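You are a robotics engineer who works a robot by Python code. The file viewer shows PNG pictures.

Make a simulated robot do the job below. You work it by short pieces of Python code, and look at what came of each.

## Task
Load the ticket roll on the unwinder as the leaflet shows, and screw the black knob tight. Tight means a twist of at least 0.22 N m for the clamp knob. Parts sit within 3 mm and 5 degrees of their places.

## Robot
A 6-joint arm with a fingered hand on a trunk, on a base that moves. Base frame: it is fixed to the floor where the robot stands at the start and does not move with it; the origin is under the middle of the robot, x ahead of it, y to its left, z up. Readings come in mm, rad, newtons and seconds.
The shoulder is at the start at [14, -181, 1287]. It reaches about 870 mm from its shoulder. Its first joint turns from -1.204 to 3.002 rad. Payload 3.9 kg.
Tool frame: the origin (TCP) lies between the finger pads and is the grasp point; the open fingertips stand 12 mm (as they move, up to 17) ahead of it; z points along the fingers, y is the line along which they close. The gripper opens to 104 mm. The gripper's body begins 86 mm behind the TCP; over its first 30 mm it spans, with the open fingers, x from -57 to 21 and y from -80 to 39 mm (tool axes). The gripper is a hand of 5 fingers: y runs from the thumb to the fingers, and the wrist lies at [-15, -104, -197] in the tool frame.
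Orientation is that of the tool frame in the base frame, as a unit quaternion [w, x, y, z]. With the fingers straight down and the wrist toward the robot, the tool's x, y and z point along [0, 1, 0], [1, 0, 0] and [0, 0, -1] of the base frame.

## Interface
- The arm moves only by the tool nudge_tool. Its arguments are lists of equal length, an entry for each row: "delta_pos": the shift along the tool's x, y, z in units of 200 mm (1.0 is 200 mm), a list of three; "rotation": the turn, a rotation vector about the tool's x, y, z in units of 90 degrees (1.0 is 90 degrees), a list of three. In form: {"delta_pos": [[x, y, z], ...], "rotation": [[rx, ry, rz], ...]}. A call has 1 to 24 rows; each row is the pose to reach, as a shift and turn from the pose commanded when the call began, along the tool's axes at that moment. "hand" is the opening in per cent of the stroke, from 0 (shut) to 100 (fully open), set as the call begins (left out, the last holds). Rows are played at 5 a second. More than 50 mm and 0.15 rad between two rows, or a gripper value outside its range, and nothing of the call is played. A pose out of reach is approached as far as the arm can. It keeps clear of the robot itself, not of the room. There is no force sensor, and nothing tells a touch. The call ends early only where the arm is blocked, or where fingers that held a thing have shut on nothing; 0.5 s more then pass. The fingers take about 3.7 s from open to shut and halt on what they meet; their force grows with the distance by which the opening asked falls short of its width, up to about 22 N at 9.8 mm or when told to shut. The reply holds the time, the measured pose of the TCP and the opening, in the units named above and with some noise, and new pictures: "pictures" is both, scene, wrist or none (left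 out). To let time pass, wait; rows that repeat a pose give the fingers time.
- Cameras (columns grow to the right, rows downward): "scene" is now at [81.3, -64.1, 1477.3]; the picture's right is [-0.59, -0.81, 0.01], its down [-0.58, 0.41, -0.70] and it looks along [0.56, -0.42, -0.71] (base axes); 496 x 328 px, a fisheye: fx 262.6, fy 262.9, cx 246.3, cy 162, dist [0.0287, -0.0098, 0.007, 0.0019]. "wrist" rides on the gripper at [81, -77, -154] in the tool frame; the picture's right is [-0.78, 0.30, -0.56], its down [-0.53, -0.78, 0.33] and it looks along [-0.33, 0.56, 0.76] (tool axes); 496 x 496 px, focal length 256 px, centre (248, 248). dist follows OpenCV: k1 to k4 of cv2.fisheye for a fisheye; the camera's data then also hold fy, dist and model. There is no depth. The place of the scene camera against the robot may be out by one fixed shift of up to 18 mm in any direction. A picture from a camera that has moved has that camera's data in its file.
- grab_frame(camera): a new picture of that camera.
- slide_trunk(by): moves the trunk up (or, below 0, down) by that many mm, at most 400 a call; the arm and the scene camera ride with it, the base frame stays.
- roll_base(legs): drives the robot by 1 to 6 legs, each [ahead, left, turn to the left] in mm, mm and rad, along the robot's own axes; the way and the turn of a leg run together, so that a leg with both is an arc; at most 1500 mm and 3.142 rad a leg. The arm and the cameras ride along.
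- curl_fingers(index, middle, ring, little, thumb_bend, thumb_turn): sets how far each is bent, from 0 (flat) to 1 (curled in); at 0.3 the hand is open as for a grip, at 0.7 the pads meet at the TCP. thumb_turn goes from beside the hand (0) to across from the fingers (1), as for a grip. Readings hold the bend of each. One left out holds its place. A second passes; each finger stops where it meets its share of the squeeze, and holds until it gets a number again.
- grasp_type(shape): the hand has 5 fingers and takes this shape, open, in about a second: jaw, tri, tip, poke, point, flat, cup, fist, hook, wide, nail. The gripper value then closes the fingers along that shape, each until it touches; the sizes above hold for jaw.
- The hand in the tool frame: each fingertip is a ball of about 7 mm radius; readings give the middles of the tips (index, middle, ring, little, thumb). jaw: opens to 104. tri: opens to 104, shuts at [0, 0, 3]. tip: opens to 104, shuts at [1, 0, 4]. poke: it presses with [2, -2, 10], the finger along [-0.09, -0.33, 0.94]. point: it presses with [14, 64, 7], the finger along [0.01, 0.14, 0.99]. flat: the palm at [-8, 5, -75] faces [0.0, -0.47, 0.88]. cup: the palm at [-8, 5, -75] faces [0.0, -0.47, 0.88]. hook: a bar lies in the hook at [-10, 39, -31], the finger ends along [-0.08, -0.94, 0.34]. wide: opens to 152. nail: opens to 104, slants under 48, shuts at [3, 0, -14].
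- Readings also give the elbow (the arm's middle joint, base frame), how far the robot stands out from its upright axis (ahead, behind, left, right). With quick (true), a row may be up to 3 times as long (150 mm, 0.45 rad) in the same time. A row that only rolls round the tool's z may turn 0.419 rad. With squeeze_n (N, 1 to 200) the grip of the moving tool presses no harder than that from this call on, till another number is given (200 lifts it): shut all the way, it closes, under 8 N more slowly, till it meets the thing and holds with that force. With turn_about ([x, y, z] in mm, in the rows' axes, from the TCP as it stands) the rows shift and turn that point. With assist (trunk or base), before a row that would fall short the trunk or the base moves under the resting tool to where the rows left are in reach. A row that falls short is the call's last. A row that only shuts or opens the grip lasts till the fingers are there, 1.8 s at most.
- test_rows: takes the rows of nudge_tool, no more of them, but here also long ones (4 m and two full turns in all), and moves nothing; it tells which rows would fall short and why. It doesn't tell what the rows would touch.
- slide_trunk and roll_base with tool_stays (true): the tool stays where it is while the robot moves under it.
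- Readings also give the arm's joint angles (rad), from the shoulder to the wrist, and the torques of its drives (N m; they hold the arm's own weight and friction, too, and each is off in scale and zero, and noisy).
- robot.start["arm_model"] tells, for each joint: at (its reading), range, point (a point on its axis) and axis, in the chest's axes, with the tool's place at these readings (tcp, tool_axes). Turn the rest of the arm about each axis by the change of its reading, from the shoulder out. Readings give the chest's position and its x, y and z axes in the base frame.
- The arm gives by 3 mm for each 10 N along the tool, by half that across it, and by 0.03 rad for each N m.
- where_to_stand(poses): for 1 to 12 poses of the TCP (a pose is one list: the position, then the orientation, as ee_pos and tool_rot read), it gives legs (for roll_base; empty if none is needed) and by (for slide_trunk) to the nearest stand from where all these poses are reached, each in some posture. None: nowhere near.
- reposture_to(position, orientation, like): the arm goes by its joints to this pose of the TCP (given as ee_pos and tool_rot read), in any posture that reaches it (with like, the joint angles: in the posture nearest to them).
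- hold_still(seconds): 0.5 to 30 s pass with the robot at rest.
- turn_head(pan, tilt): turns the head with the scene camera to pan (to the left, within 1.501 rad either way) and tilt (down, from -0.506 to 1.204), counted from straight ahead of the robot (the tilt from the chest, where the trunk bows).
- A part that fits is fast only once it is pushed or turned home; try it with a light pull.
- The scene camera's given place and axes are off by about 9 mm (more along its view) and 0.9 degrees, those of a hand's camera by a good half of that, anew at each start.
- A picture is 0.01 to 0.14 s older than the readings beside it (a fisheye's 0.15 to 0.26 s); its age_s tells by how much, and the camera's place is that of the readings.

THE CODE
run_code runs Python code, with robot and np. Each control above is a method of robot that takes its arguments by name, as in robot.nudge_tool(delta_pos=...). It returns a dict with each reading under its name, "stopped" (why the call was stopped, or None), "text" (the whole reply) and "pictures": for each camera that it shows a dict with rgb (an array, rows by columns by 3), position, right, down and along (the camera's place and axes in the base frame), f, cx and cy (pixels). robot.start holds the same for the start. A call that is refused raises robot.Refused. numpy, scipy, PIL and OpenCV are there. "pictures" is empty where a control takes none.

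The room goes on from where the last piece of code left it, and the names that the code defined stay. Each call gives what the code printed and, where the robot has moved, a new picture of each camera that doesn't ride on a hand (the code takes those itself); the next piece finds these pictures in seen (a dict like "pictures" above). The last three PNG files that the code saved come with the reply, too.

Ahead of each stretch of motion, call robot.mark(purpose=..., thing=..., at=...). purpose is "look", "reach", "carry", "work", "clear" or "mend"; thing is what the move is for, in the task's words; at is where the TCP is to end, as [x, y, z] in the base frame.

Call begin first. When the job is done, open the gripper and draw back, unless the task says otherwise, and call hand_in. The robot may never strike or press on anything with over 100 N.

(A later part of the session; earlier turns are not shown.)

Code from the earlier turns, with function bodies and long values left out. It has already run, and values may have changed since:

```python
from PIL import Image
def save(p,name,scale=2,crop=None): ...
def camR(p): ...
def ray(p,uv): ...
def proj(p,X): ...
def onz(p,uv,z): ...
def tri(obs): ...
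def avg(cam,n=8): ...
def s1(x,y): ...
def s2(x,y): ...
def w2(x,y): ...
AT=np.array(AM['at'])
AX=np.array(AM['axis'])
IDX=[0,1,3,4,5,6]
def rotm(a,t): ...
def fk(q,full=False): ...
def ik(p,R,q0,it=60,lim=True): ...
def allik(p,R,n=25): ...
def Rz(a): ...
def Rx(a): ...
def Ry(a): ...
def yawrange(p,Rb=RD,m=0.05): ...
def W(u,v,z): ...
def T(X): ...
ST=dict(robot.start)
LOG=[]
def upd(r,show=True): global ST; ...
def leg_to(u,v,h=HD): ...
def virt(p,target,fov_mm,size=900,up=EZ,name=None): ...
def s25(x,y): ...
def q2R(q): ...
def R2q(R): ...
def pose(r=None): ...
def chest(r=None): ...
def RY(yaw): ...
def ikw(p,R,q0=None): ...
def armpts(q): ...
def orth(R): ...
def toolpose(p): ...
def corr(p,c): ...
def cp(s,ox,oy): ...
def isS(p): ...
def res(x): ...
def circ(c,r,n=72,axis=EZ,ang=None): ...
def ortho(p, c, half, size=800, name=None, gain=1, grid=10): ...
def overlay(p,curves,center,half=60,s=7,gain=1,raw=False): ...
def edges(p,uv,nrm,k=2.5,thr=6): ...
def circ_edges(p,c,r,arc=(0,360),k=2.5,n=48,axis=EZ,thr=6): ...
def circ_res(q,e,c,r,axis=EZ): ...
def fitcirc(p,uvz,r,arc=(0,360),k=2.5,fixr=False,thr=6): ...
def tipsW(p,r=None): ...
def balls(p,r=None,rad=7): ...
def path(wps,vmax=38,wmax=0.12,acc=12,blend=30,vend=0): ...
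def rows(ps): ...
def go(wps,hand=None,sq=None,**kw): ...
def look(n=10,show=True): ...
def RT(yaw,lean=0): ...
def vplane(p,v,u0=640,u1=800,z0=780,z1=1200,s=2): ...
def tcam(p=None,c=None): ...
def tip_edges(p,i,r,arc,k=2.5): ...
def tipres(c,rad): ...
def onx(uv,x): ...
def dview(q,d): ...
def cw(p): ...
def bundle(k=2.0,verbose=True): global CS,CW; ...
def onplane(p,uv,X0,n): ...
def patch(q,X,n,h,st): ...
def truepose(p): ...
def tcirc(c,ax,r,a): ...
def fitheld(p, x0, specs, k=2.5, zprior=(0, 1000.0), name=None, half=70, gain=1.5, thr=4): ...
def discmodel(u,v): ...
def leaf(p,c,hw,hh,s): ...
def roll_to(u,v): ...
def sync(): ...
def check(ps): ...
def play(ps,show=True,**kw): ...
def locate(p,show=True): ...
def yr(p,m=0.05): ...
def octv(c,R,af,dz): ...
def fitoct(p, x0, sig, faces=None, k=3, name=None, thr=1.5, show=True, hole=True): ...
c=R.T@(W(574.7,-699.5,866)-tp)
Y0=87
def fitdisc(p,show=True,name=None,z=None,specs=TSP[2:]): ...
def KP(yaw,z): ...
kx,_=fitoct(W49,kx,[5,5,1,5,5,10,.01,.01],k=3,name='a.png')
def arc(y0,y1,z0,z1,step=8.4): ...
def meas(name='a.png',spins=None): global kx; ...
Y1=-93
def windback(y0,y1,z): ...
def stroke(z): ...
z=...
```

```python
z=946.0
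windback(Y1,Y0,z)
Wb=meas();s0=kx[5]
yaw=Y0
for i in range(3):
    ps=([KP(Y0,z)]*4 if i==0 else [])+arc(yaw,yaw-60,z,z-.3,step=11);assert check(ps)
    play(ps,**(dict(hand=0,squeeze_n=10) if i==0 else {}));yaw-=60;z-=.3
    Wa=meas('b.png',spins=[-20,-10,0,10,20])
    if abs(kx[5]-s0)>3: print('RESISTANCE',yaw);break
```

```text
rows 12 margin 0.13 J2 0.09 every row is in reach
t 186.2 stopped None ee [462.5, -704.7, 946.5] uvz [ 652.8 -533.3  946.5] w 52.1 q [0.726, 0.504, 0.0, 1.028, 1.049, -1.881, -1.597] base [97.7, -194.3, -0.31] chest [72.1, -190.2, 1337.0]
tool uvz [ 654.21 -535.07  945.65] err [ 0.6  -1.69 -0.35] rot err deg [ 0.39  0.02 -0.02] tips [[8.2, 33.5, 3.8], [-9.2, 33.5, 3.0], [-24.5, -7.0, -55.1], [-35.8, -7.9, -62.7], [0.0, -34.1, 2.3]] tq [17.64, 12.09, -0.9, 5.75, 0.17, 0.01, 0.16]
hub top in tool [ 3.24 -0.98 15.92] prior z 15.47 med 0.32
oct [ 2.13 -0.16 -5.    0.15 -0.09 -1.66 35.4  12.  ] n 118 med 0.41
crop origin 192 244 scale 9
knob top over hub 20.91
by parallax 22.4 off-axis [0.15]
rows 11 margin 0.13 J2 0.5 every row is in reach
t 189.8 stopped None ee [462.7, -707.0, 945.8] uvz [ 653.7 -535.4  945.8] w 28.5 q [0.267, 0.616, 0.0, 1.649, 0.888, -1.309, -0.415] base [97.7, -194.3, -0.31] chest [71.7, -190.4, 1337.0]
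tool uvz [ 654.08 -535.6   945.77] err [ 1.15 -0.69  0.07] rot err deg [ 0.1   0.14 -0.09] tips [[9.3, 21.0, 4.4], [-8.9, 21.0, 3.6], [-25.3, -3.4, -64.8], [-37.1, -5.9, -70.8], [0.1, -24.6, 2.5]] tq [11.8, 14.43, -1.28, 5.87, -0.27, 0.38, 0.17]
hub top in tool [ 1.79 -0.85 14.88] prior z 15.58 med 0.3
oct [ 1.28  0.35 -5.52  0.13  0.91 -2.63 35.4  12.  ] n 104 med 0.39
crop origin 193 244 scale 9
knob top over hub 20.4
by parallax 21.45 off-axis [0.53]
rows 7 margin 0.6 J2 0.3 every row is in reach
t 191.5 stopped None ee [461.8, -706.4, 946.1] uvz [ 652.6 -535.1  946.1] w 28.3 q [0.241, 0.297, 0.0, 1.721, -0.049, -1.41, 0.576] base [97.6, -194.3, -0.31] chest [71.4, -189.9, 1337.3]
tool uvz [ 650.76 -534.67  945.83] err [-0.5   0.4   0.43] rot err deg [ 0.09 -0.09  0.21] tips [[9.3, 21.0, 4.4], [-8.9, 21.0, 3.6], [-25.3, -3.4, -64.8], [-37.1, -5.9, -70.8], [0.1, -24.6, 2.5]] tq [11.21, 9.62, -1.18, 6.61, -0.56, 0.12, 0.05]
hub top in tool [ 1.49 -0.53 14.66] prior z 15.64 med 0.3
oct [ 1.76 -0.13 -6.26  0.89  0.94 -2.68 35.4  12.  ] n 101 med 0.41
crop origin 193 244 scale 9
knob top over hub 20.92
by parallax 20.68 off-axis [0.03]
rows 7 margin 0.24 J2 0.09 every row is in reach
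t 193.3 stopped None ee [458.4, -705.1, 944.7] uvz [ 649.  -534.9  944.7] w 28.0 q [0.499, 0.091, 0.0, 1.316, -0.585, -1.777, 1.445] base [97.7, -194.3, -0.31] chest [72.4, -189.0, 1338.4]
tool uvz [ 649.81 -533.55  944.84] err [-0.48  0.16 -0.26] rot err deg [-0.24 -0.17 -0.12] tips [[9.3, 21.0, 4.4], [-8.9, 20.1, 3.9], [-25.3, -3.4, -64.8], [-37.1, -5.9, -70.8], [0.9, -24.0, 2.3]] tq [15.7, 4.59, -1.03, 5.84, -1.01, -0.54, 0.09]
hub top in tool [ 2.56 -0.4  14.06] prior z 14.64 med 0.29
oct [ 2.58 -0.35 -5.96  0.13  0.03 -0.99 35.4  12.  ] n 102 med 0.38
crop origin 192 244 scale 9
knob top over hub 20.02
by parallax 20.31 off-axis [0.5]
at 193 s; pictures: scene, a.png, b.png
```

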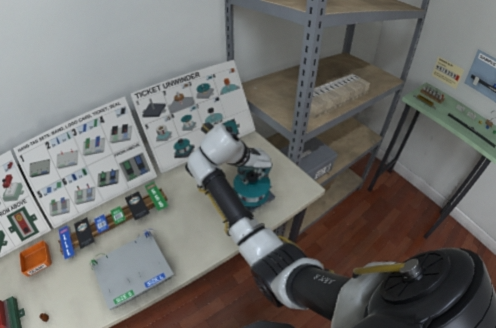

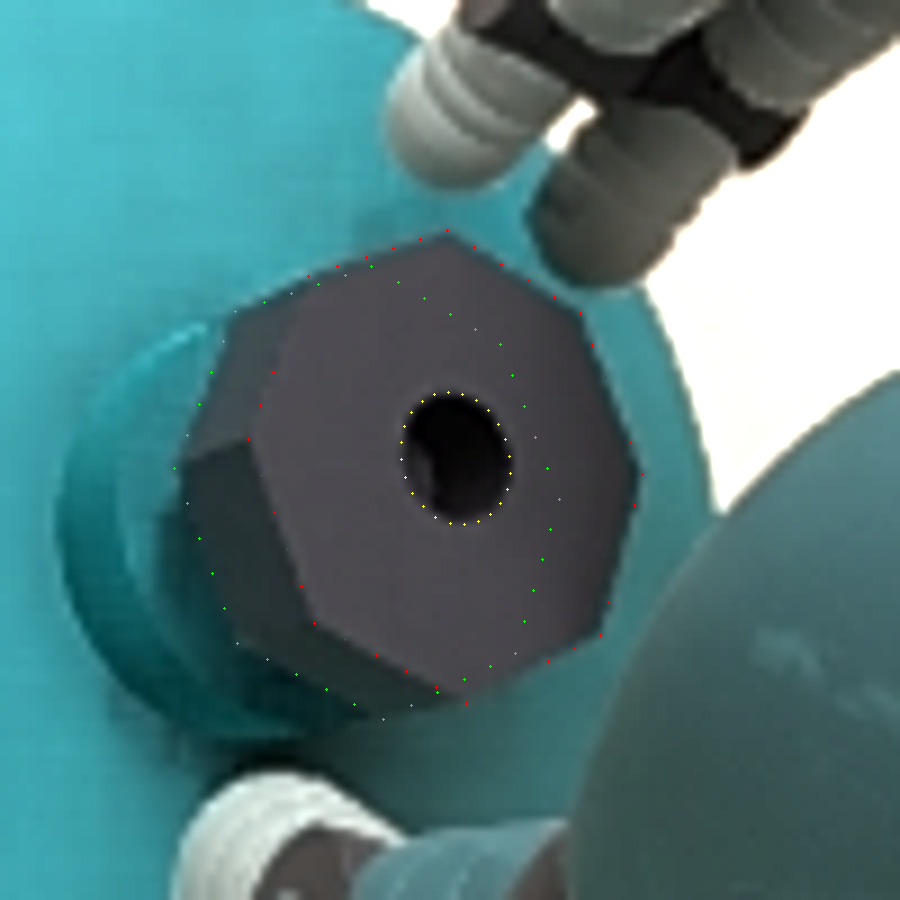

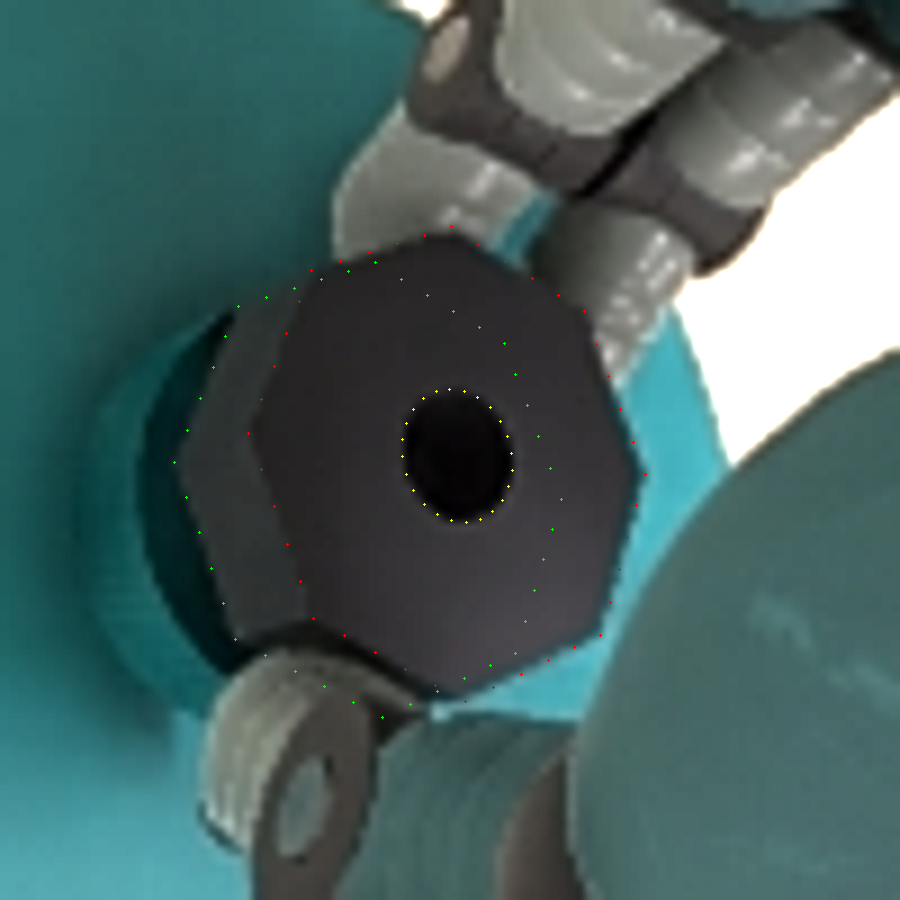

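```python
z=945.2
windback(Y1,Y0,z)
Wb=meas();s0=kx[5]
yaw=Y0
for i in range(3):
    ps=([KP(Y0,z)]*4 if i==0 else [])+arc(yaw,yaw-60,z,z-.25,step=11);assert check(ps)
    play(ps,**(dict(hand=0,squeeze_n=10) if i==0 else {}));yaw-=60;z-=.25
    Wa=meas('b.png',spins=[-20,-10,0,10,20])
    if abs(kx[5]-s0)>3: print('RESISTANCE',yaw);break
```

```text
rows 12 margin 0.14 J2 0.1 every row is in reach
t 197.3 stopped None ee [462.8, -704.4, 944.4] uvz [ 653.  -532.9  944.4] w 52.3 q [0.721, 0.503, 0.0, 1.037, 1.042, -1.878, -1.595] base [97.6, -194.3, -0.31] chest [71.9, -190.9, 1336.0]
tool uvz [ 653.82 -534.15  945.14] err [ 0.21 -0.76 -0.06] rot err deg [-0.14 -0.03  0.08] tips [[8.2, 33.7, 4.0], [-8.6, 33.2, 4.0], [-25.2, -7.0, -54.9], [-36.8, -9.3, -61.0], [0.4, -34.0, 2.9]] tq [17.16, 11.66, -1.08, 5.86, 0.14, 0.08, 0.14]
hub top in tool [ 2.01 -0.39 14.4 ] prior z 14.93 med 0.24
oct [ 0.81  0.45 -5.53 -0.08  0.36 -0.49 35.4  12.  ] n 118 med 0.41
crop origin 194 244 scale 9
knob top over hub 19.93
by parallax 21.65 off-axis [0.27]
rows 11 margin 0.13 J2 0.5 every row is in reach
t 201.0 stopped None ee [460.7, -705.8, 943.7] uvz [ 651.4 -534.9  943.7] w 28.7 q [0.265, 0.616, 0.0, 1.648, 0.89, -1.304, -0.417] base [97.7, -194.3, -0.31] chest [71.6, -190.5, 1336.0]
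tool uvz [ 652.81 -534.36  944.77] err [-0.11  0.55 -0.18] rot err deg [ 0.21 -0.07 -0.13] tips [[9.0, 21.7, 4.0], [-8.5, 20.9, 4.3], [-24.9, -4.1, -65.8], [-36.9, -4.9, -70.3], [-0.1, -22.9, 3.3]] tq [12.96, 15.59, -1.12, 5.28, -0.47, 0.93, 0.09]
hub top in tool [ 1.5  -0.78 13.88] prior z 14.57 med 0.3
oct [ 0.93  0.43 -5.87  0.32 -0.43 -2.51 35.4  12.  ] n 99 med 0.4
crop origin 194 244 scale 9
knob top over hub 19.75
by parallax 20.79 off-axis [0.45]
rows 7 margin 0.6 J2 0.3 every row is in reach
t 202.7 stopped None ee [460.1, -705.8, 944.8] uvz [ 650.8 -535.1  944.8] w 28.7 q [0.244, 0.291, 0.0, 1.714, -0.061, -1.412, 0.578] base [97.6, -194.3, -0.31] chest [72.3, -189.3, 1336.9]
tool uvz [ 651.6  -535.75  943.68] err [ 0.34 -0.68 -1.02] rot err deg [-0.12  0.09 -0.26] tips [[9.0, 21.7, 4.0], [-8.5, 20.9, 4.3], [-24.9, -4.1, -65.8], [-36.9, -4.9, -70.3], [-0.1, -22.9, 3.3]] tq [12.61, 10.95, -1.16, 5.87, -0.88, 0.45, -0.01]
hub top in tool [ 1.51 -0.27 13.68] prior z 13.47 med 0.31
oct [ 1.81  0.16 -6.46  0.54  0.67 -1.74 35.4  12.  ] n 101 med 0.42
crop origin 193 243 scale 9
knob top over hub 20.14
by parallax 19.82 off-axis [0.15]
rows 7 margin 0.24 J2 0.09 every row is in reach
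t 204.5 stopped None ee [460.6, -705.5, 943.5] uvz [ 651.2 -534.6  943.5] w 28.8 q [0.501, 0.089, 0.0, 1.312, -0.586, -1.775, 1.447] base [97.7, -194.3, -0.31] chest [73.1, -189.9, 1337.2]
tool uvz [ 651.15 -533.36  944.08] err [ 0.86  0.35 -0.37] rot err deg [-0.24 -0.14 -0.09] tips [[9.0, 21.7, 4.0], [-8.5, 20.9, 4.3], [-24.9, -4.1, -65.8], [-36.9, -4.9, -70.3], [-0.1, -22.9, 3.3]] tq [15.35, 4.92, -1.39, 5.83, -1.13, -0.87, 0.09]
hub top in tool [ 1.85 -0.14 13.12] prior z 13.88 med 0.3
oct [ 2.01 -0.36 -6.53  0.2   0.   -2.06 35.4  12.  ] n 99 med 0.43
crop origin 193 244 scale 9
knob top over hub 19.65
by parallax 19.54 off-axis [0.59]
at 204 s; pictures: scene, a.png, b.png
```

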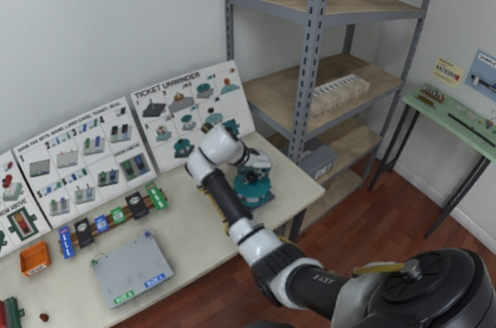

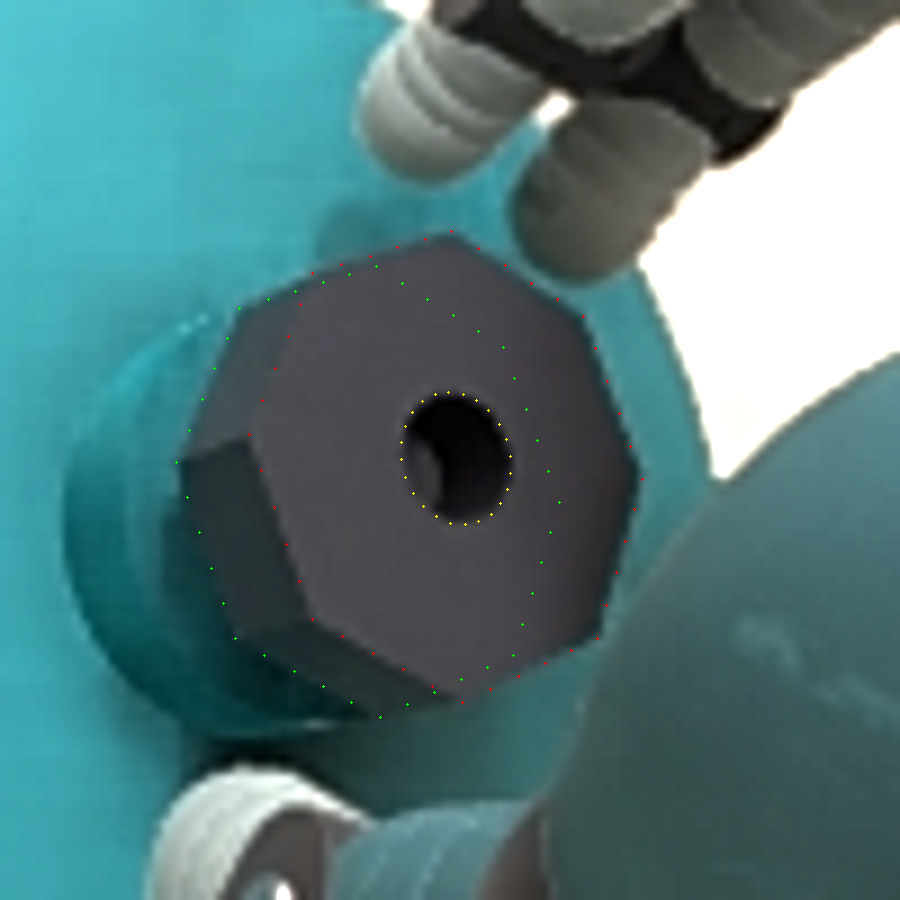

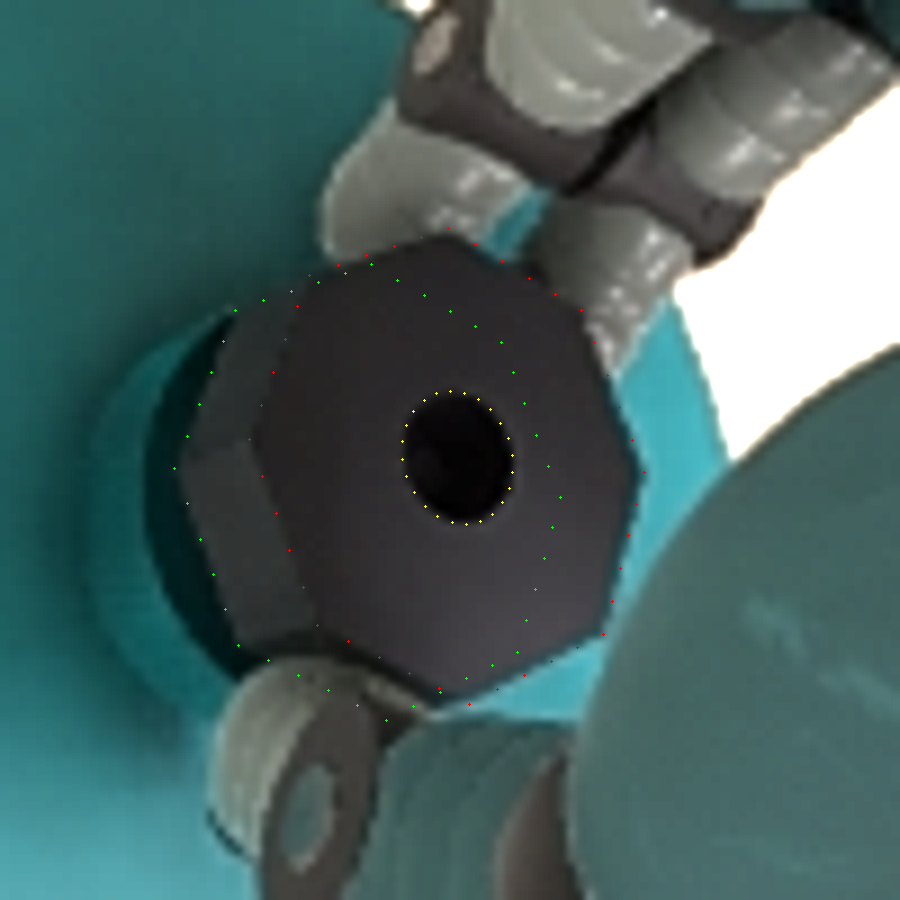

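```python
def parts(z0,sq=10):
    global z,yaw,Wa,Wb,s0
    z=z0
    windback(Y1,Y0,z)
    Wb=meas();s0=kx[5]
    yaw=Y0
    for i in range(3):
        ps=([KP(Y0,z)]*4 if i==0 else [])+arc(yaw,yaw-60,z,z-.25,step=11);assert check(ps)
        play(ps,**(dict(hand=0,squeeze_n=sq) if i==0 else {}));yaw-=60;z-=.25
        Wa=meas('b.png',spins=[-20,-10,0,10,20])
        if abs(kx[5]-s0)>3: print('RESISTANCE',yaw);break
parts(944.6)
```

```text
rows 12 margin 0.14 J2 0.09 every row is in reach
t 208.2 stopped None ee [462.8, -706.7, 944.5] uvz [ 653.7 -535.1  944.5] w 52.4 q [0.723, 0.506, 0.0, 1.03, 1.047, -1.876, -1.597] base [97.7, -194.3, -0.31] chest [73.4, -191.0, 1336.8]
tool uvz [ 652.35 -534.49  944.54] err [-1.26 -1.1  -0.06] rot err deg [ 0.07 -0.05 -0.15] tips [[8.5, 33.3, 4.5], [-9.2, 32.8, 4.1], [-24.7, -6.6, -55.1], [-35.7, -8.1, -61.1], [-0.5, -35.3, 3.1]] tq [17.81, 10.36, -1.22, 5.41, 0.1, -0.08, 0.14]
hub top in tool [ 2.8  -0.56 14.13] prior z 14.34 med 0.3
oct [ 1.64  0.26 -5.36  0.23  0.11 -1.79 35.4  12.  ] n 116 med 0.41
crop origin 193 244 scale 9
knob top over hub 19.49
by parallax 21.09 off-axis [0.23]
rows 11 margin 0.13 J2 0.5 every row is in reach
t 211.8 stopped None ee [462.4, -707.1, 944.3] uvz [ 653.4 -535.6  944.3] w 27.9 q [0.264, 0.62, 0.0, 1.649, 0.897, -1.3, -0.419] base [97.7, -194.3, -0.31] chest [73.1, -191.1, 1336.8]
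tool uvz [ 653.35 -535.68  943.84] err [ 0.43 -0.77 -0.51] rot err deg [ 0.39 -0.06 -0.05] tips [[10.1, 21.1, 4.0], [-8.3, 20.5, 3.8], [-25.0, -3.4, -64.4], [-37.3, -5.8, -71.2], [-1.2, -23.5, 2.7]] tq [11.57, 14.55, -1.13, 5.84, -0.27, 0.41, 0.18]
hub top in tool [ 1.8  -0.87 13.77] prior z 13.66 med 0.3
oct [ 1.23  0.42 -4.99 -0.18 -0.03 -4.43 35.4  12.  ] n 101 med 0.42
crop origin 193 244 scale 9
knob top over hub 18.75
by parallax 19.92 off-axis [0.45]
rows 7 margin 0.6 J2 0.3 every row is in reach
t 213.7 stopped None ee [461.0, -706.6, 944.3] uvz [ 651.9 -535.6  944.3] w 29.3 q [0.239, 0.293, 0.0, 1.717, -0.061, -1.407, 0.581] base [97.7, -194.3, -0.31] chest [73.6, -190.5, 1336.8]
tool uvz [ 650.23 -536.23  943.38] err [-1.03 -1.16 -0.72] rot err deg [ 0.01 -0.06 -0.43] tips [[9.1, 21.9, 4.1], [-9.2, 21.0, 4.6], [-25.0, -3.4, -64.4], [-37.3, -5.8, -71.2], [0.5, -24.8, 3.3]] tq [12.09, 9.11, -1.09, 5.68, -0.89, -0.04, 0.03]
hub top in tool [ 1.83 -0.58 13.59] prior z 13.19 med 0.37
oct [ 2.07 -0.05 -5.75  0.53  0.38 -2.26 35.4  12.  ] n 103 med 0.42
crop origin 192 244 scale 9
knob top over hub 19.34
by parallax 19.22 off-axis [0.12]
rows 7 margin 0.23 J2 0.09 every row is in reach
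t 215.4 stopped None ee [460.7, -704.8, 943.2] uvz [ 651.1 -533.9  943.2] w 28.7 q [0.501, 0.091, 0.0, 1.311, -0.583, -1.775, 1.449] base [97.7, -194.3, -0.31] chest [72.4, -189.1, 1337.8]
tool uvz [ 649.85 -533.77  944.3 ] err [-0.43 -0.06  0.45] rot err deg [-0.09 -0.26 -0.1 ] tips [[8.7, 21.5, 4.7], [-9.2, 21.0, 4.6], [-25.0, -3.4, -64.4], [-37.3, -5.8, -71.2], [-1.6, -23.9, 2.6]] tq [15.21, 5.82, -1.21, 5.51, -0.97, -1.07, 0.18]
hub top in tool [ 1.57 -0.51 13.38] prior z 14.11 med 0.3
oct [ 1.66 -0.65 -5.94  0.41  0.09 -8.32 35.4  12.  ] n 93 med 0.42
crop origin 193 245 scale 9
knob top over hub 19.32
by parallax 19.46 off-axis [0.56]
RESISTANCE -93
at 215 s; pictures: scene, a.png, b.png
```

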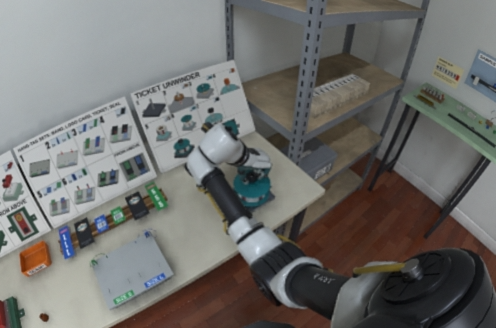

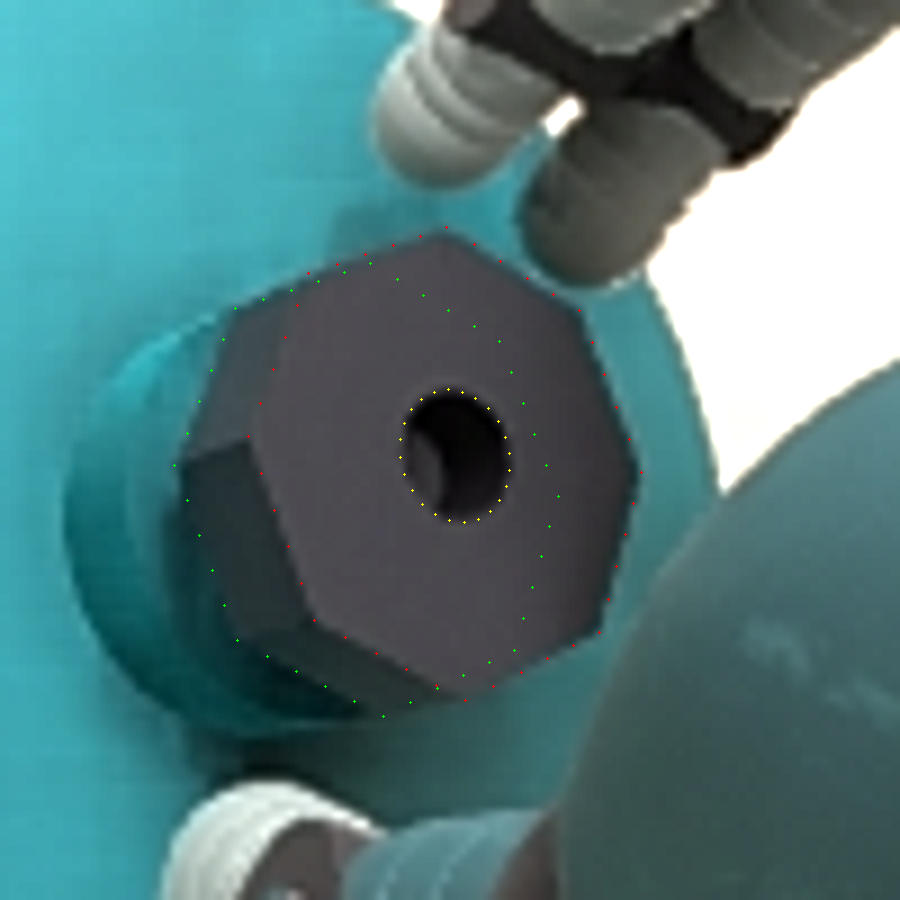

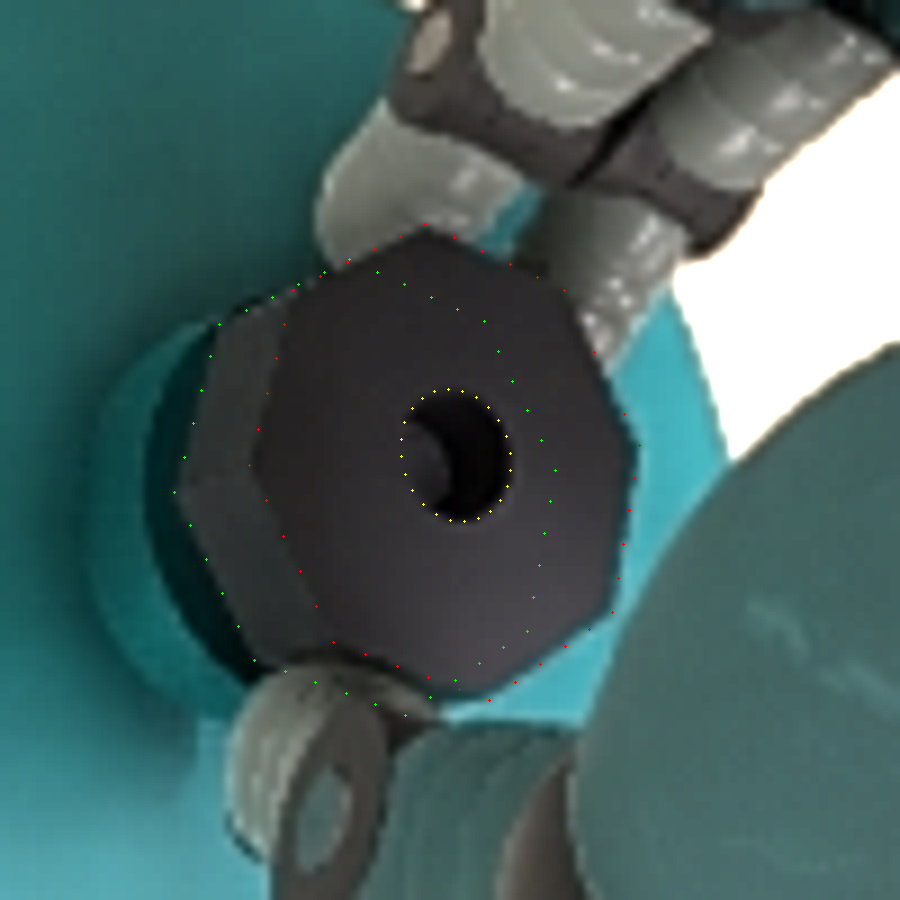

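```python
def kin(r):
    q=np.array(r['joint angles']);C=np.array(r['chest axes']).T;R=np.eye(3);Rs=[]
    for i in IDX: R=R@rotm(AX[i],q[i]-AT[i]);Rs.append(C@R)
    p,Rt,ps,axs=fk(q,True);axs=axs@C.T;J=np.c_[np.cross(axs,(p-ps)@C.T/1000),axs]
    F=[np.r_[3,np.concatenate([np.cross(axs[i],Rs[k].T)[:,2] for k in range(i,6)])] for i in range(6)]
    return J,F
touch=(18.7,20.0,27.4,28.5,50.1,59.6,60.3,78.3,95.7,106.5,117.7,118.3)
FREE=[r for r in LOG if r['time'] not in touch and (r['time']<130 or r['gripper_width']>45)]
def gmodel():
    global GW,GS
    GW=[];GS=[]
    for i in range(6):
        A=np.array([kin(r)[1][i] for r in FREE]);b=np.array([r['joint torques'][IDX[i]] for r in FREE])
        w=np.linalg.solve(A.T@A+1e-3*np.eye(A.shape[1]),A.T@b);GW.append(w);GS.append(np.std(A@w-b))
    GS=np.array(GS);print(len(FREE),GS)
gmodel()
def wrench(r):
    J,F=kin(r);d=np.array(r['joint torques'])[IDX]-[f@w for f,w in zip(F,GW)]
    A=np.r_[J/GS[:,None],np.diag(1/np.array([10,10,10,.08,.05,2]))];b=np.r_[d/GS,np.zeros(6)]
    w=np.linalg.lstsq(A,b,rcond=None)[0];return T(w[:3]).round(1),'cw twist',round(-w[5],3),'+-',round(np.sqrt(np.linalg.inv(A.T@A)[5,5]),3)
for r in LOG:
    if r['time']>130:print(r['time'],r['gripper_width'],wrench(r))
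z=943.8;yaw=52
windback(Y1,yaw,z)
Wb=meas(spins=[-10,0,10]);print('knob angle',yaw-kx[5])
```

```text
60 [0.464 0.616 0.183 0.054 0.101 0.037]
130.5 29.7 (array([ 0.8,  0.7, -5.1]), 'cw twist', np.float64(0.044), '+-', np.float64(0.052))
133.3 29.5 (array([-3.9,  0.4,  0.8]), 'cw twist', np.float64(0.036), '+-', np.float64(0.062))
136.1 29.8 (array([-3.6,  1.5, -2.4]), 'cw twist', np.float64(0.152), '+-', np.float64(0.054))
139.0 51.7 (array([-0.2,  0.1, -0.2]), 'cw twist', np.float64(0.018), '+-', np.float64(0.052))
140.1 29.6 (array([ 0.2, -1.3,  0.3]), 'cw twist', np.float64(-0.011), '+-', np.float64(0.052))
143.0 28.6 (array([-4.5, -0.5, -0.4]), 'cw twist', np.float64(-0.027), '+-', np.float64(0.062))
145.2 28.6 (array([-3. ,  1. , -2.7]), 'cw twist', np.float64(0.109), '+-', np.float64(0.054))
149.2 52.3 (array([ 0.4, -0.2, -0.1]), 'cw twist', np.float64(-0.013), '+-', np.float64(0.052))
154.6 30.1 (array([-4. ,  0.3, -1.3]), 'cw twist', np.float64(0.118), '+-', np.float64(0.053))
158.3 51.8 (array([ 0.4,  0.3, -1. ]), 'cw twist', np.float64(0.011), '+-', np.float64(0.052))
163.9 29.8 (array([ 1. , -2.5, -2.2]), 'cw twist', np.float64(0.076), '+-', np.float64(0.054))
167.8 52.3 (array([-0.6,  0.2,  0.4]), 'cw twist', np.float64(-0.039), '+-', np.float64(0.052))
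173.0 29.7 (array([-2.5,  2.1,  0.2]), 'cw twist', np.float64(0.1), '+-', np.float64(0.054))
177.0 51.8 (array([ 0.3, -0.1,  0.6]), 'cw twist', np.float64(-0.01), '+-', np.float64(0.052))
182.4 28.5 (array([-1. , -1.2, -1.3]), 'cw twist', np.float64(0.034), '+-', np.float64(0.054))
186.2 52.1 (array([-0.2, -0.1,  0.7]), 'cw twist', np.float64(0.07), '+-', np.float64(0.052))
189.8 28.5 (array([-3.1, -0.2,  1.3]), 'cw twist', np.float64(0.081), '+-', np.float64(0.061))
191.5 28.3 (array([-5.3,  2.5,  1.9]), 'cw twist', np.float64(0.012), '+-', np.float64(0.057))
193.3 28.0 (array([-3.4,  0.5, -0.4]), 'cw twist', np.float64(0.127), '+-', np.float64(0.054))
197.3 52.3 (array([0.1, 0. , 0.3]), 'cw twist', np.float64(0.061), '+-', np.float64(0.052))
201.0 28.7 (array([ 0.5, -1.3, -0.5]), 'cw twist', np.float64(0.036), '+-', np.float64(0.062))
202.7 28.7 (array([-2.2, -0.7,  0.2]), 'cw twist', np.float64(-0.065), '+-', np.float64(0.057))
204.5 28.8 (array([-4.8,  0.5,  0.1]), 'cw twist', np.float64(0.183), '+-', np.float64(0.054))
208.2 52.4 (array([-0.3,  0.2, -0.3]), 'cw twist', np.float64(0.035), '+-', np.float64(0.052))
211.8 27.9 (array([-3. , -0.1,  1.1]), 'cw twist', np.float64(0.1), '+-', np.float64(0.062))
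213.7 29.3 (array([-4.5,  0.3,  0.4]), 'cw twist', np.float64(0.07), '+-', np.float64(0.057))
215.4 28.7 (array([-5. ,  0.5, -0.8]), 'cw twist', np.float64(0.326), '+-', np.float64(0.054))
rows 11 margin 0.24 J2 0.1 every row is in reach
t 219.1 stopped None ee [461.8, -705.4, 943.0] uvz [ 652.3 -534.2  943. ] w 51.6 q [0.424, 0.614, 0.0, 1.438, 1.114, -1.506, -0.929] base [97.6, -194.3, -0.31] chest [71.1, -189.2, 1337.0]
tool uvz [ 653.13 -535.41  943.46] err [-0.27 -1.04 -0.34] rot err deg [0.08 0.02 0.27] tips [[8.8, 31.7, 3.8], [-8.3, 33.2, 3.1], [-24.2, -6.6, -55.6], [-36.4, -9.2, -61.6], [0.0, -34.2, 2.9]] tq [14.58, 13.73, -1.06, 5.34, -0.07, 0.61, 0.13]
hub top in tool [ 2.01 -0.55 13.45] prior z 13.26 med 0.35
oct [ 1.23  0.43 -5.46  0.02  0.14  1.42 35.4  12.  ] n 114 med 0.4
crop origin 193 244 scale 9
knob top over hub 18.9
by parallax 20.02 off-axis [0.4]
knob angle 50.584658400247854
at 219 s; pictures: scene, a.png
```

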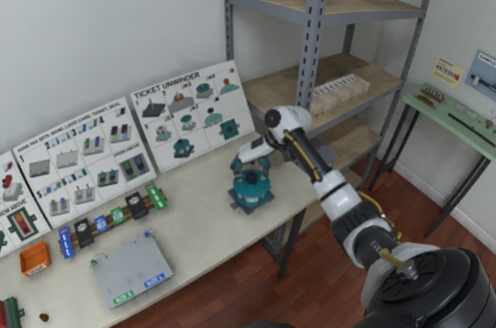

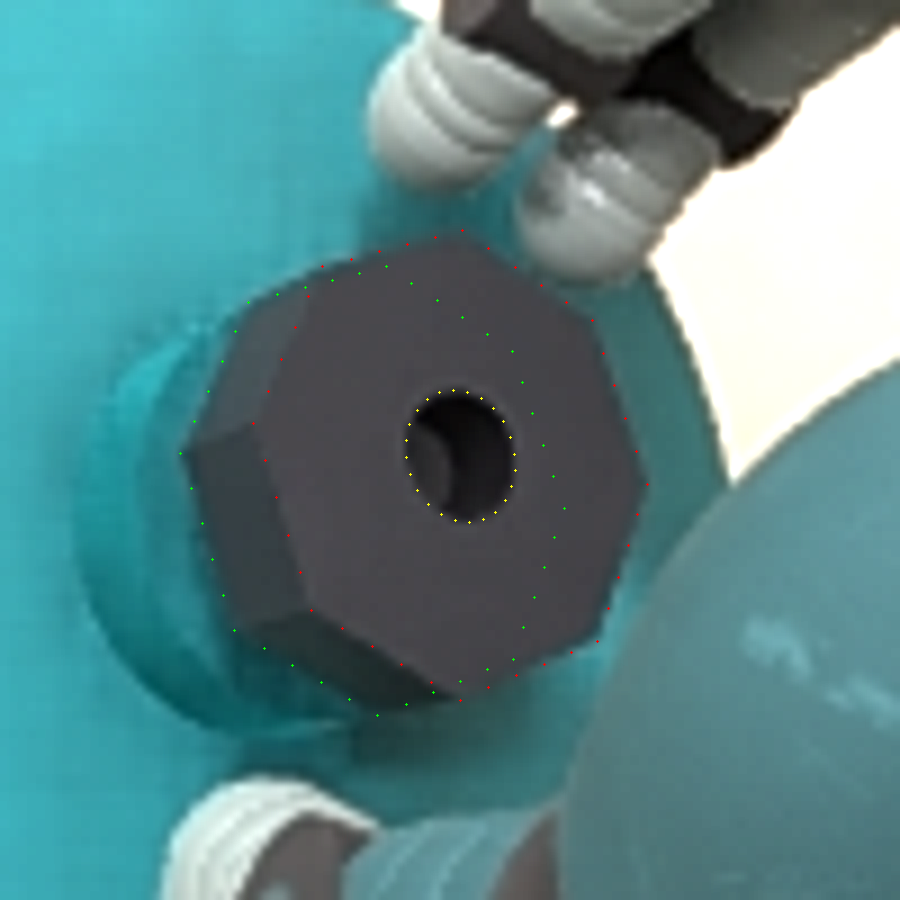

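```python
ps=[KP(yaw,z)]*4+arc(yaw,yaw-20,z,z,step=5);assert check(ps)
play(ps,hand=0,squeeze_n=22);yaw-=20
Wa=meas('b.png',spins=[-20,-10,0,10]);print('knob angle',yaw-kx[5],wrench(ST))
```

```text
rows 9 margin 0.51 J2 0.61 every row is in reach
t 222.6 stopped None ee [461.9, -704.2, 944.3] uvz [ 652.  -533.   944.3] w 26.3 q [0.288, 0.625, 0.0, 1.614, 0.956, -1.33, -0.527] base [97.7, -194.3, -0.31] chest [70.7, -188.8, 1336.6]
tool uvz [ 652.52 -533.64  944.28] err [-0.51  1.18  0.48] rot err deg [ 0.25 -0.01  0.24] tips [[9.8, 19.9, 4.0], [-8.8, 21.2, 1.5], [-25.8, -5.5, -64.9], [-36.9, -5.3, -70.4], [-2.6, -22.5, 2.5]] tq [13.34, 18.96, -1.17, 5.07, -0.95, 1.03, 0.2]
hub top in tool [ 0.36 -1.   12.73] prior z 14.08 med 0.37
oct [ -0.16   0.2   -5.53  -0.26   0.37 -10.12  35.4   12.  ] n 91 med 0.42
crop origin 195 245 scale 9
knob top over hub 18.27
by parallax 19.27 off-axis [0.52]
knob angle 42.121595550840325 (array([-0. , -3.7,  1.1]), 'cw twist', np.float64(0.235), '+-', np.float64(0.061))
at 223 s; pictures: scene, b.png
```

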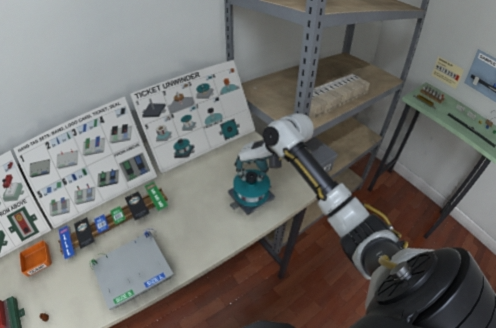

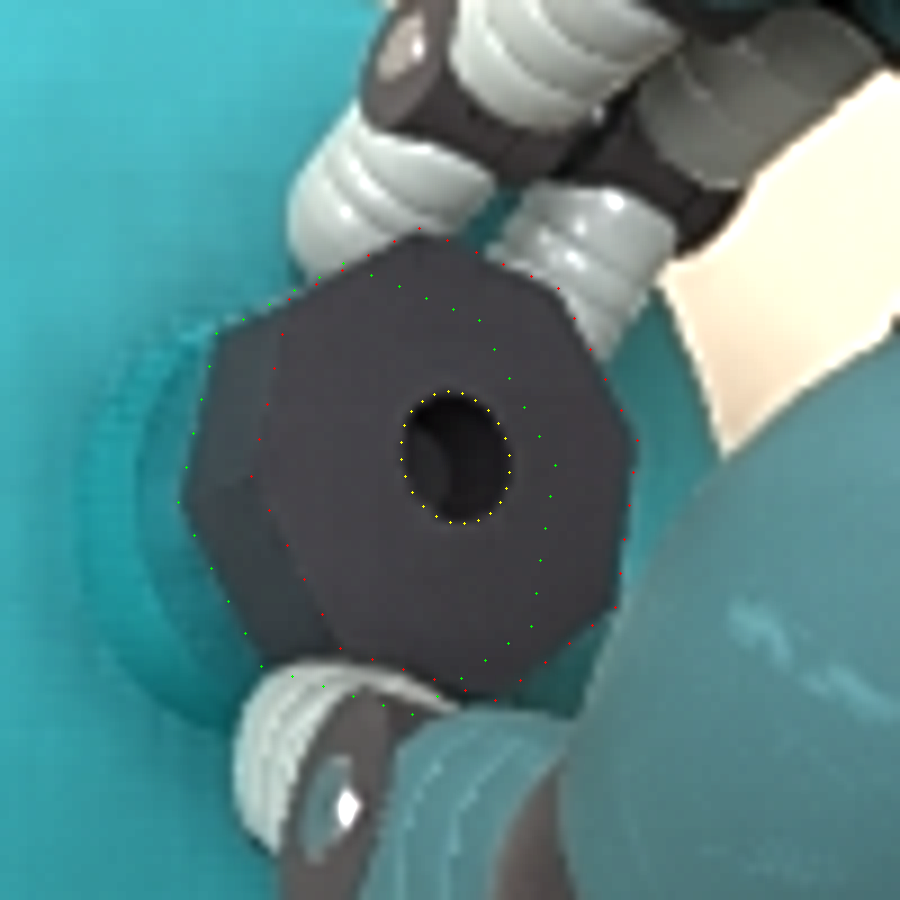

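```python
ps=arc(yaw,yaw-20,z,z,step=5);assert check(ps)
play(ps);yaw-=20
Wa=meas('b.png',spins=[-30,-20,-10]);print('knob angle',yaw-kx[5],wrench(ST))
```

```text
rows 5 margin 0.69 J2 0.57 every row is in reach
t 224.1 stopped None ee [461.7, -704.7, 944.4] uvz [ 652.  -533.5  944.4] w 26.2 q [0.209, 0.572, 0.0, 1.721, 0.682, -1.258, -0.136] base [97.7, -194.3, -0.31] chest [71.1, -188.4, 1336.6]
tool uvz [ 651.6  -534.8   943.39] err [-0.94  0.31 -0.41] rot err deg [ 0.26 -0.24  0.62] tips [[9.8, 19.9, 4.0], [-8.8, 21.2, 1.5], [-25.8, -5.5, -64.9], [-36.9, -5.3, -70.4], [-2.3, -23.2, 1.9]] tq [11.71, 18.45, -0.96, 4.78, -1.4, 0.73, 0.22]
hub top in tool [ 0.87 -0.64 13.09] prior z 13.2 med 0.31
oct [  0.27   0.66  -5.12  -0.14   0.34 -11.42  35.4   12.  ] n 93 med 0.39
crop origin 194 244 scale 9
knob top over hub 18.21
by parallax 19.34 off-axis [0.33]
knob angle 23.417541123616378 (array([-1.7, -4.5,  0.8]), 'cw twist', np.float64(0.319), '+-', np.float64(0.063))
at 224 s; pictures: scene, b.png
```

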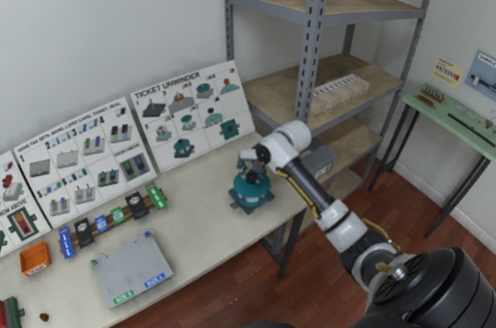

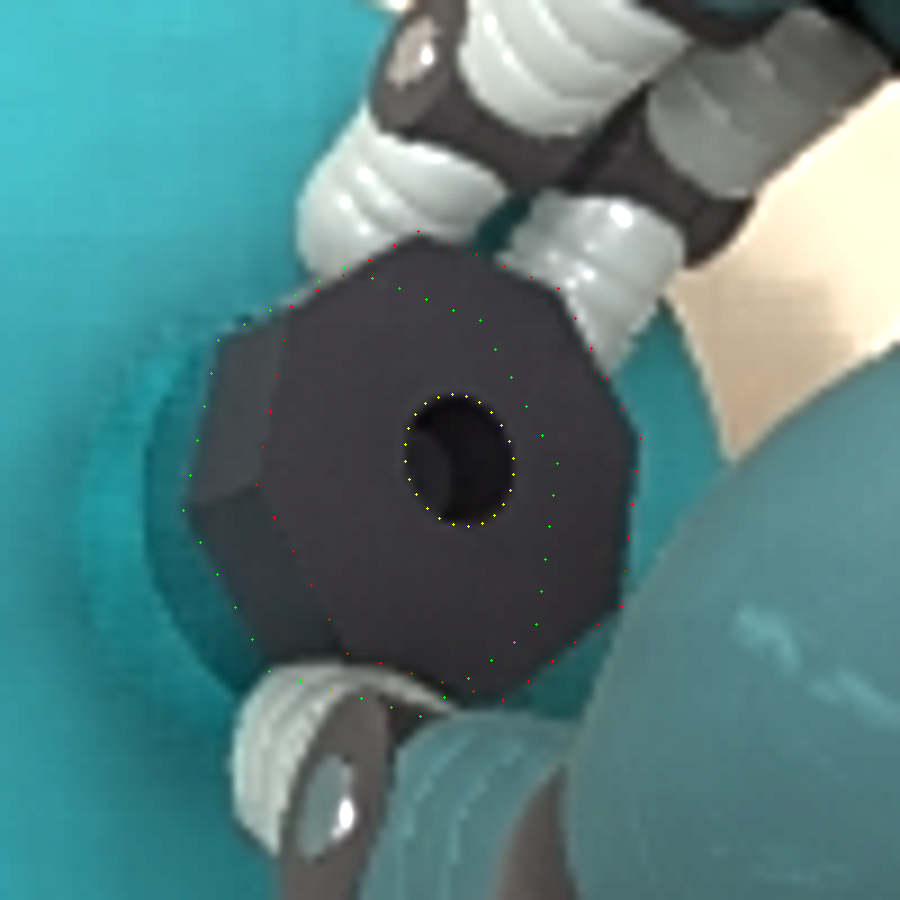

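```python
ps=arc(yaw,yaw-20,z,z,step=5);assert check(ps)
play(ps);yaw-=20
Wa=meas('b.png',spins=[-30,-20,-10]);print('knob angle',yaw-kx[5],wrench(ST))
```

```text
rows 5 margin 0.71 J2 0.46 every row is in reach
t 225.4 stopped None ee [462.8, -702.7, 945.9] uvz [ 652.5 -531.3  945.9] w 27.3 q [0.19, 0.466, 0.0, 1.763, 0.367, -1.288, 0.204] base [97.7, -194.3, -0.31] chest [71.7, -186.4, 1336.3]
tool uvz [ 650.99 -531.88  943.75] err [-0.98  3.34 -0.05] rot err deg [ 0.54 -0.45  1.14] tips [[9.7, 20.1, 4.5], [-8.6, 22.4, 2.4], [-25.8, -5.5, -64.9], [-36.9, -5.3, -70.4], [-0.8, -22.7, 2.3]] tq [11.3, 17.92, -1.27, 4.86, -2.08, 0.33, 0.31]
hub top in tool [-0.91 -0.49 12.75] prior z 13.55 med 0.32
oct [ -1.08   0.41  -5.62  -0.49  -0.49 -16.6   35.4   12.  ] n 86 med 0.45
crop origin 196 245 scale 9
knob top over hub 18.37
by parallax 18.87 off-axis [0.08]
knob angle 8.604951787325671 (array([-3.4, -6.1,  1.6]), 'cw twist', np.float64(0.533), '+-', np.float64(0.062))
at 225 s; pictures: scene, b.png
```

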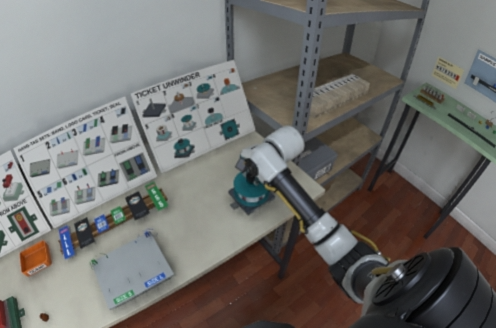

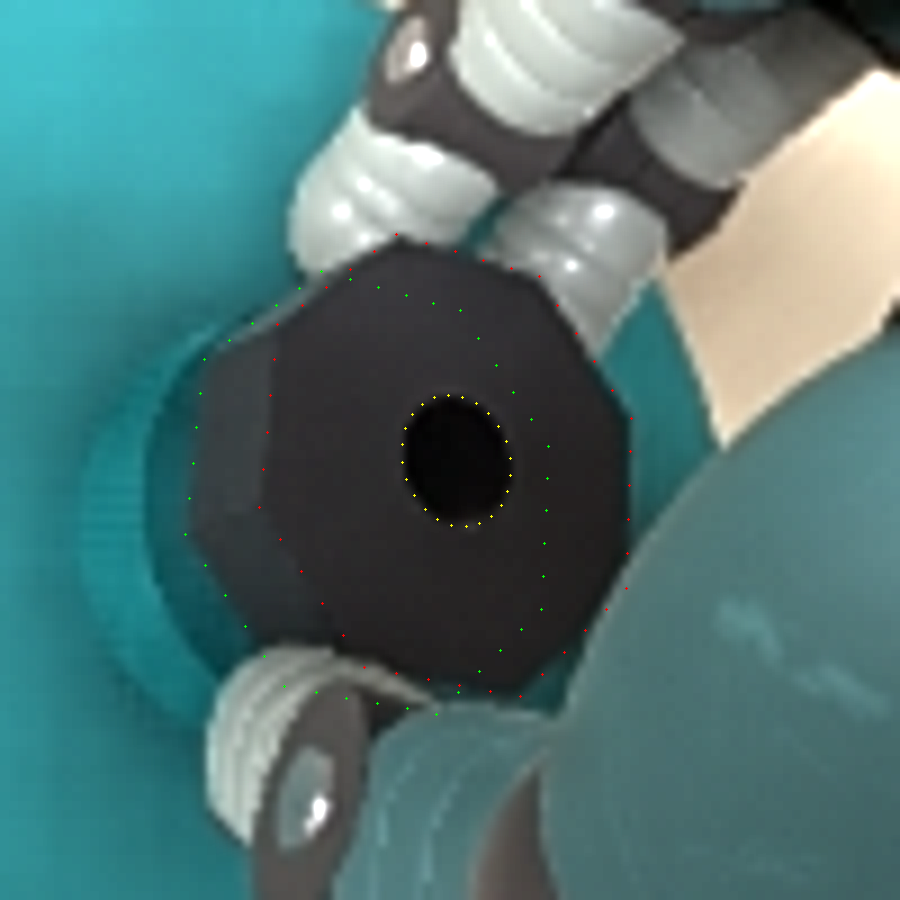

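```python
robot.mark(purpose='clear',thing='black knob',at=W(540,-600,1000).tolist())
play([KP(yaw,z)],hand=100,squeeze_n=200)
Wa=meas('b.png',spins=[-20,-15,-10]);print('knob angle',yaw-kx[5],wrench(ST))
go([(KP(yaw,1005)[0],RT(yaw)),(W(540,-600,1000),RT(0))],vmax=30,acc=8,blend=22)
WF=look();tp,R=locate(WF)
c=(652.1,-532.7)
cur=[circ(W(*c,zz),r,90) for zz,r in((876.5,57),(918.3,57),(930.2,18.5),(876.5,44),(950,18.5))]
Image.fromarray(np.hstack([overlay(WF,cur,W(*c,905),85,4,gain=1.4),overlay(WF,[],W(*c,905),85,4,gain=1.4)])).save('a.png')
SF=avg('scene');save(SF,'s.png',3.5,(0,50,360,328))
```

```text
t 228.4 stopped None ee [460.6, -706.9, 944.1] uvz [ 651.6 -536.   944.1] w 97.1 q [0.197, 0.456, 0.0, 1.758, 0.34, -1.3, 0.215] base [97.7, -194.3, -0.31] chest [71.0, -190.2, 1337.2]
tool uvz [ 652.3  -537.23  943.54] err [ 0.33 -2.02 -0.26] rot err deg [ 0.01 -0.12  0.05] tips [[9.4, 58.3, 2.9], [-8.9, 59.0, 3.4], [-24.8, -5.8, -55.7], [-36.1, -7.9, -61.6], [0.0, -60.8, 1.9]] tq [11.98, 10.91, -0.98, 5.61, -0.54, 1.0, 0.03]
hub top in tool [ 2.54 -0.95 13.36] prior z 13.34 med 0.35
oct [  2.31  -0.02  -5.25   0.38   0.46 -19.36  35.4   12.  ] n 96 med 0.28
crop origin 192 244 scale 9
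knob top over hub 18.61
by parallax 19.11 off-axis [0.23]
knob angle 11.362559415644412 (array([ 0.7, -0.3, -1.3]), 'cw twist', np.float64(-0.056), '+-', np.float64(0.061))
IK fail [ 555.767 -590.877 1000.704] [-0.185  1.089  0.     2.111  0.962 -1.031  0.352]
Traceback (most recent call last):
  File "code84", line 5, in <module>
    go([(KP(yaw,1005)[0],RT(yaw)),(W(540,-600,1000),RT(0))],vmax=30,acc=8,blend=22)
    ~~^^^^^^^^^^^^^^^^^^^^^^^^^^^^^^^^^^^^^^^^^^^^^^^^^^^^^^^^^^^^^^^^^^^^^^^^^^^^^
  File "code16", line 36, in go
    ps=path(wps,**kw);assert check(ps);k={}
                             ~~~~~^^^^
AssertionError
at 229 s; pictures: scene, b.png
```

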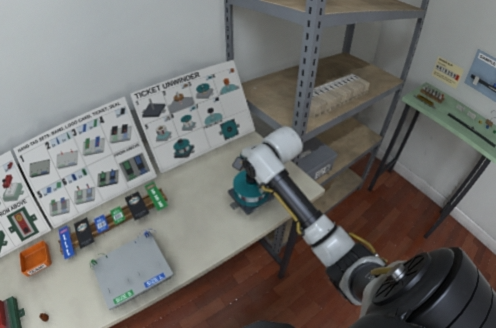

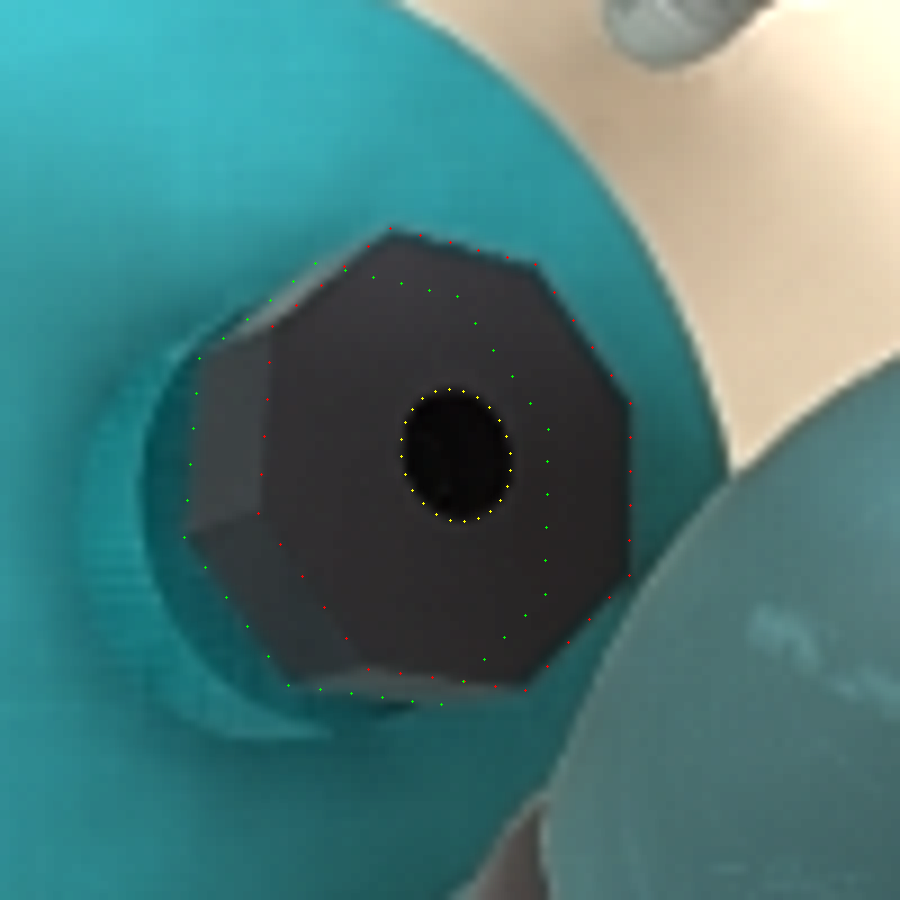

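```python
robot.mark(purpose='clear',thing='black knob',at=W(575,-660,1000).tolist())
go([(KP(yaw,1005)[0],RT(yaw)),(W(575,-660,1000),RT(-15))],vmax=30,acc=8,blend=22)
WF=look();tp,R=locate(WF)
c=(652.1,-532.7)
cur=[circ(W(*c,zz),r,90) for zz,r in((876.5,57),(918.3,57),(930.2,18.5),(876.5,44),(949,18.5))]
SF=avg('scene')
Image.fromarray(np.hstack([overlay(WF,cur,W(*c,905),85,4,gain=1.4),overlay(SF,[k[::3] for k in cur],W(*c,905),34,10,gain=1.4)])).save('a.png')
save(SF,'s.png',3.5,(0,50,360,328))
```

```text
IK fail [ 575. -660. 1000.] [-0.451  1.451  0.     1.889  0.756 -0.705  0.942]
Traceback (most recent call last):
  File "code85", line 3, in <module>
    go([(KP(yaw,1005)[0],RT(yaw)),(W(575,-660,1000),RT(-15))],vmax=30,acc=8,blend=22)
    ~~^^^^^^^^^^^^^^^^^^^^^^^^^^^^^^^^^^^^^^^^^^^^^^^^^^^^^^^^^^^^^^^^^^^^^^^^^^^^^^^
  File "code16", line 36, in go
    ps=path(wps,**kw);assert check(ps);k={}
                             ~~~~~^^^^
AssertionError
at 229 s; pictures: none, as the robot has not moved
```

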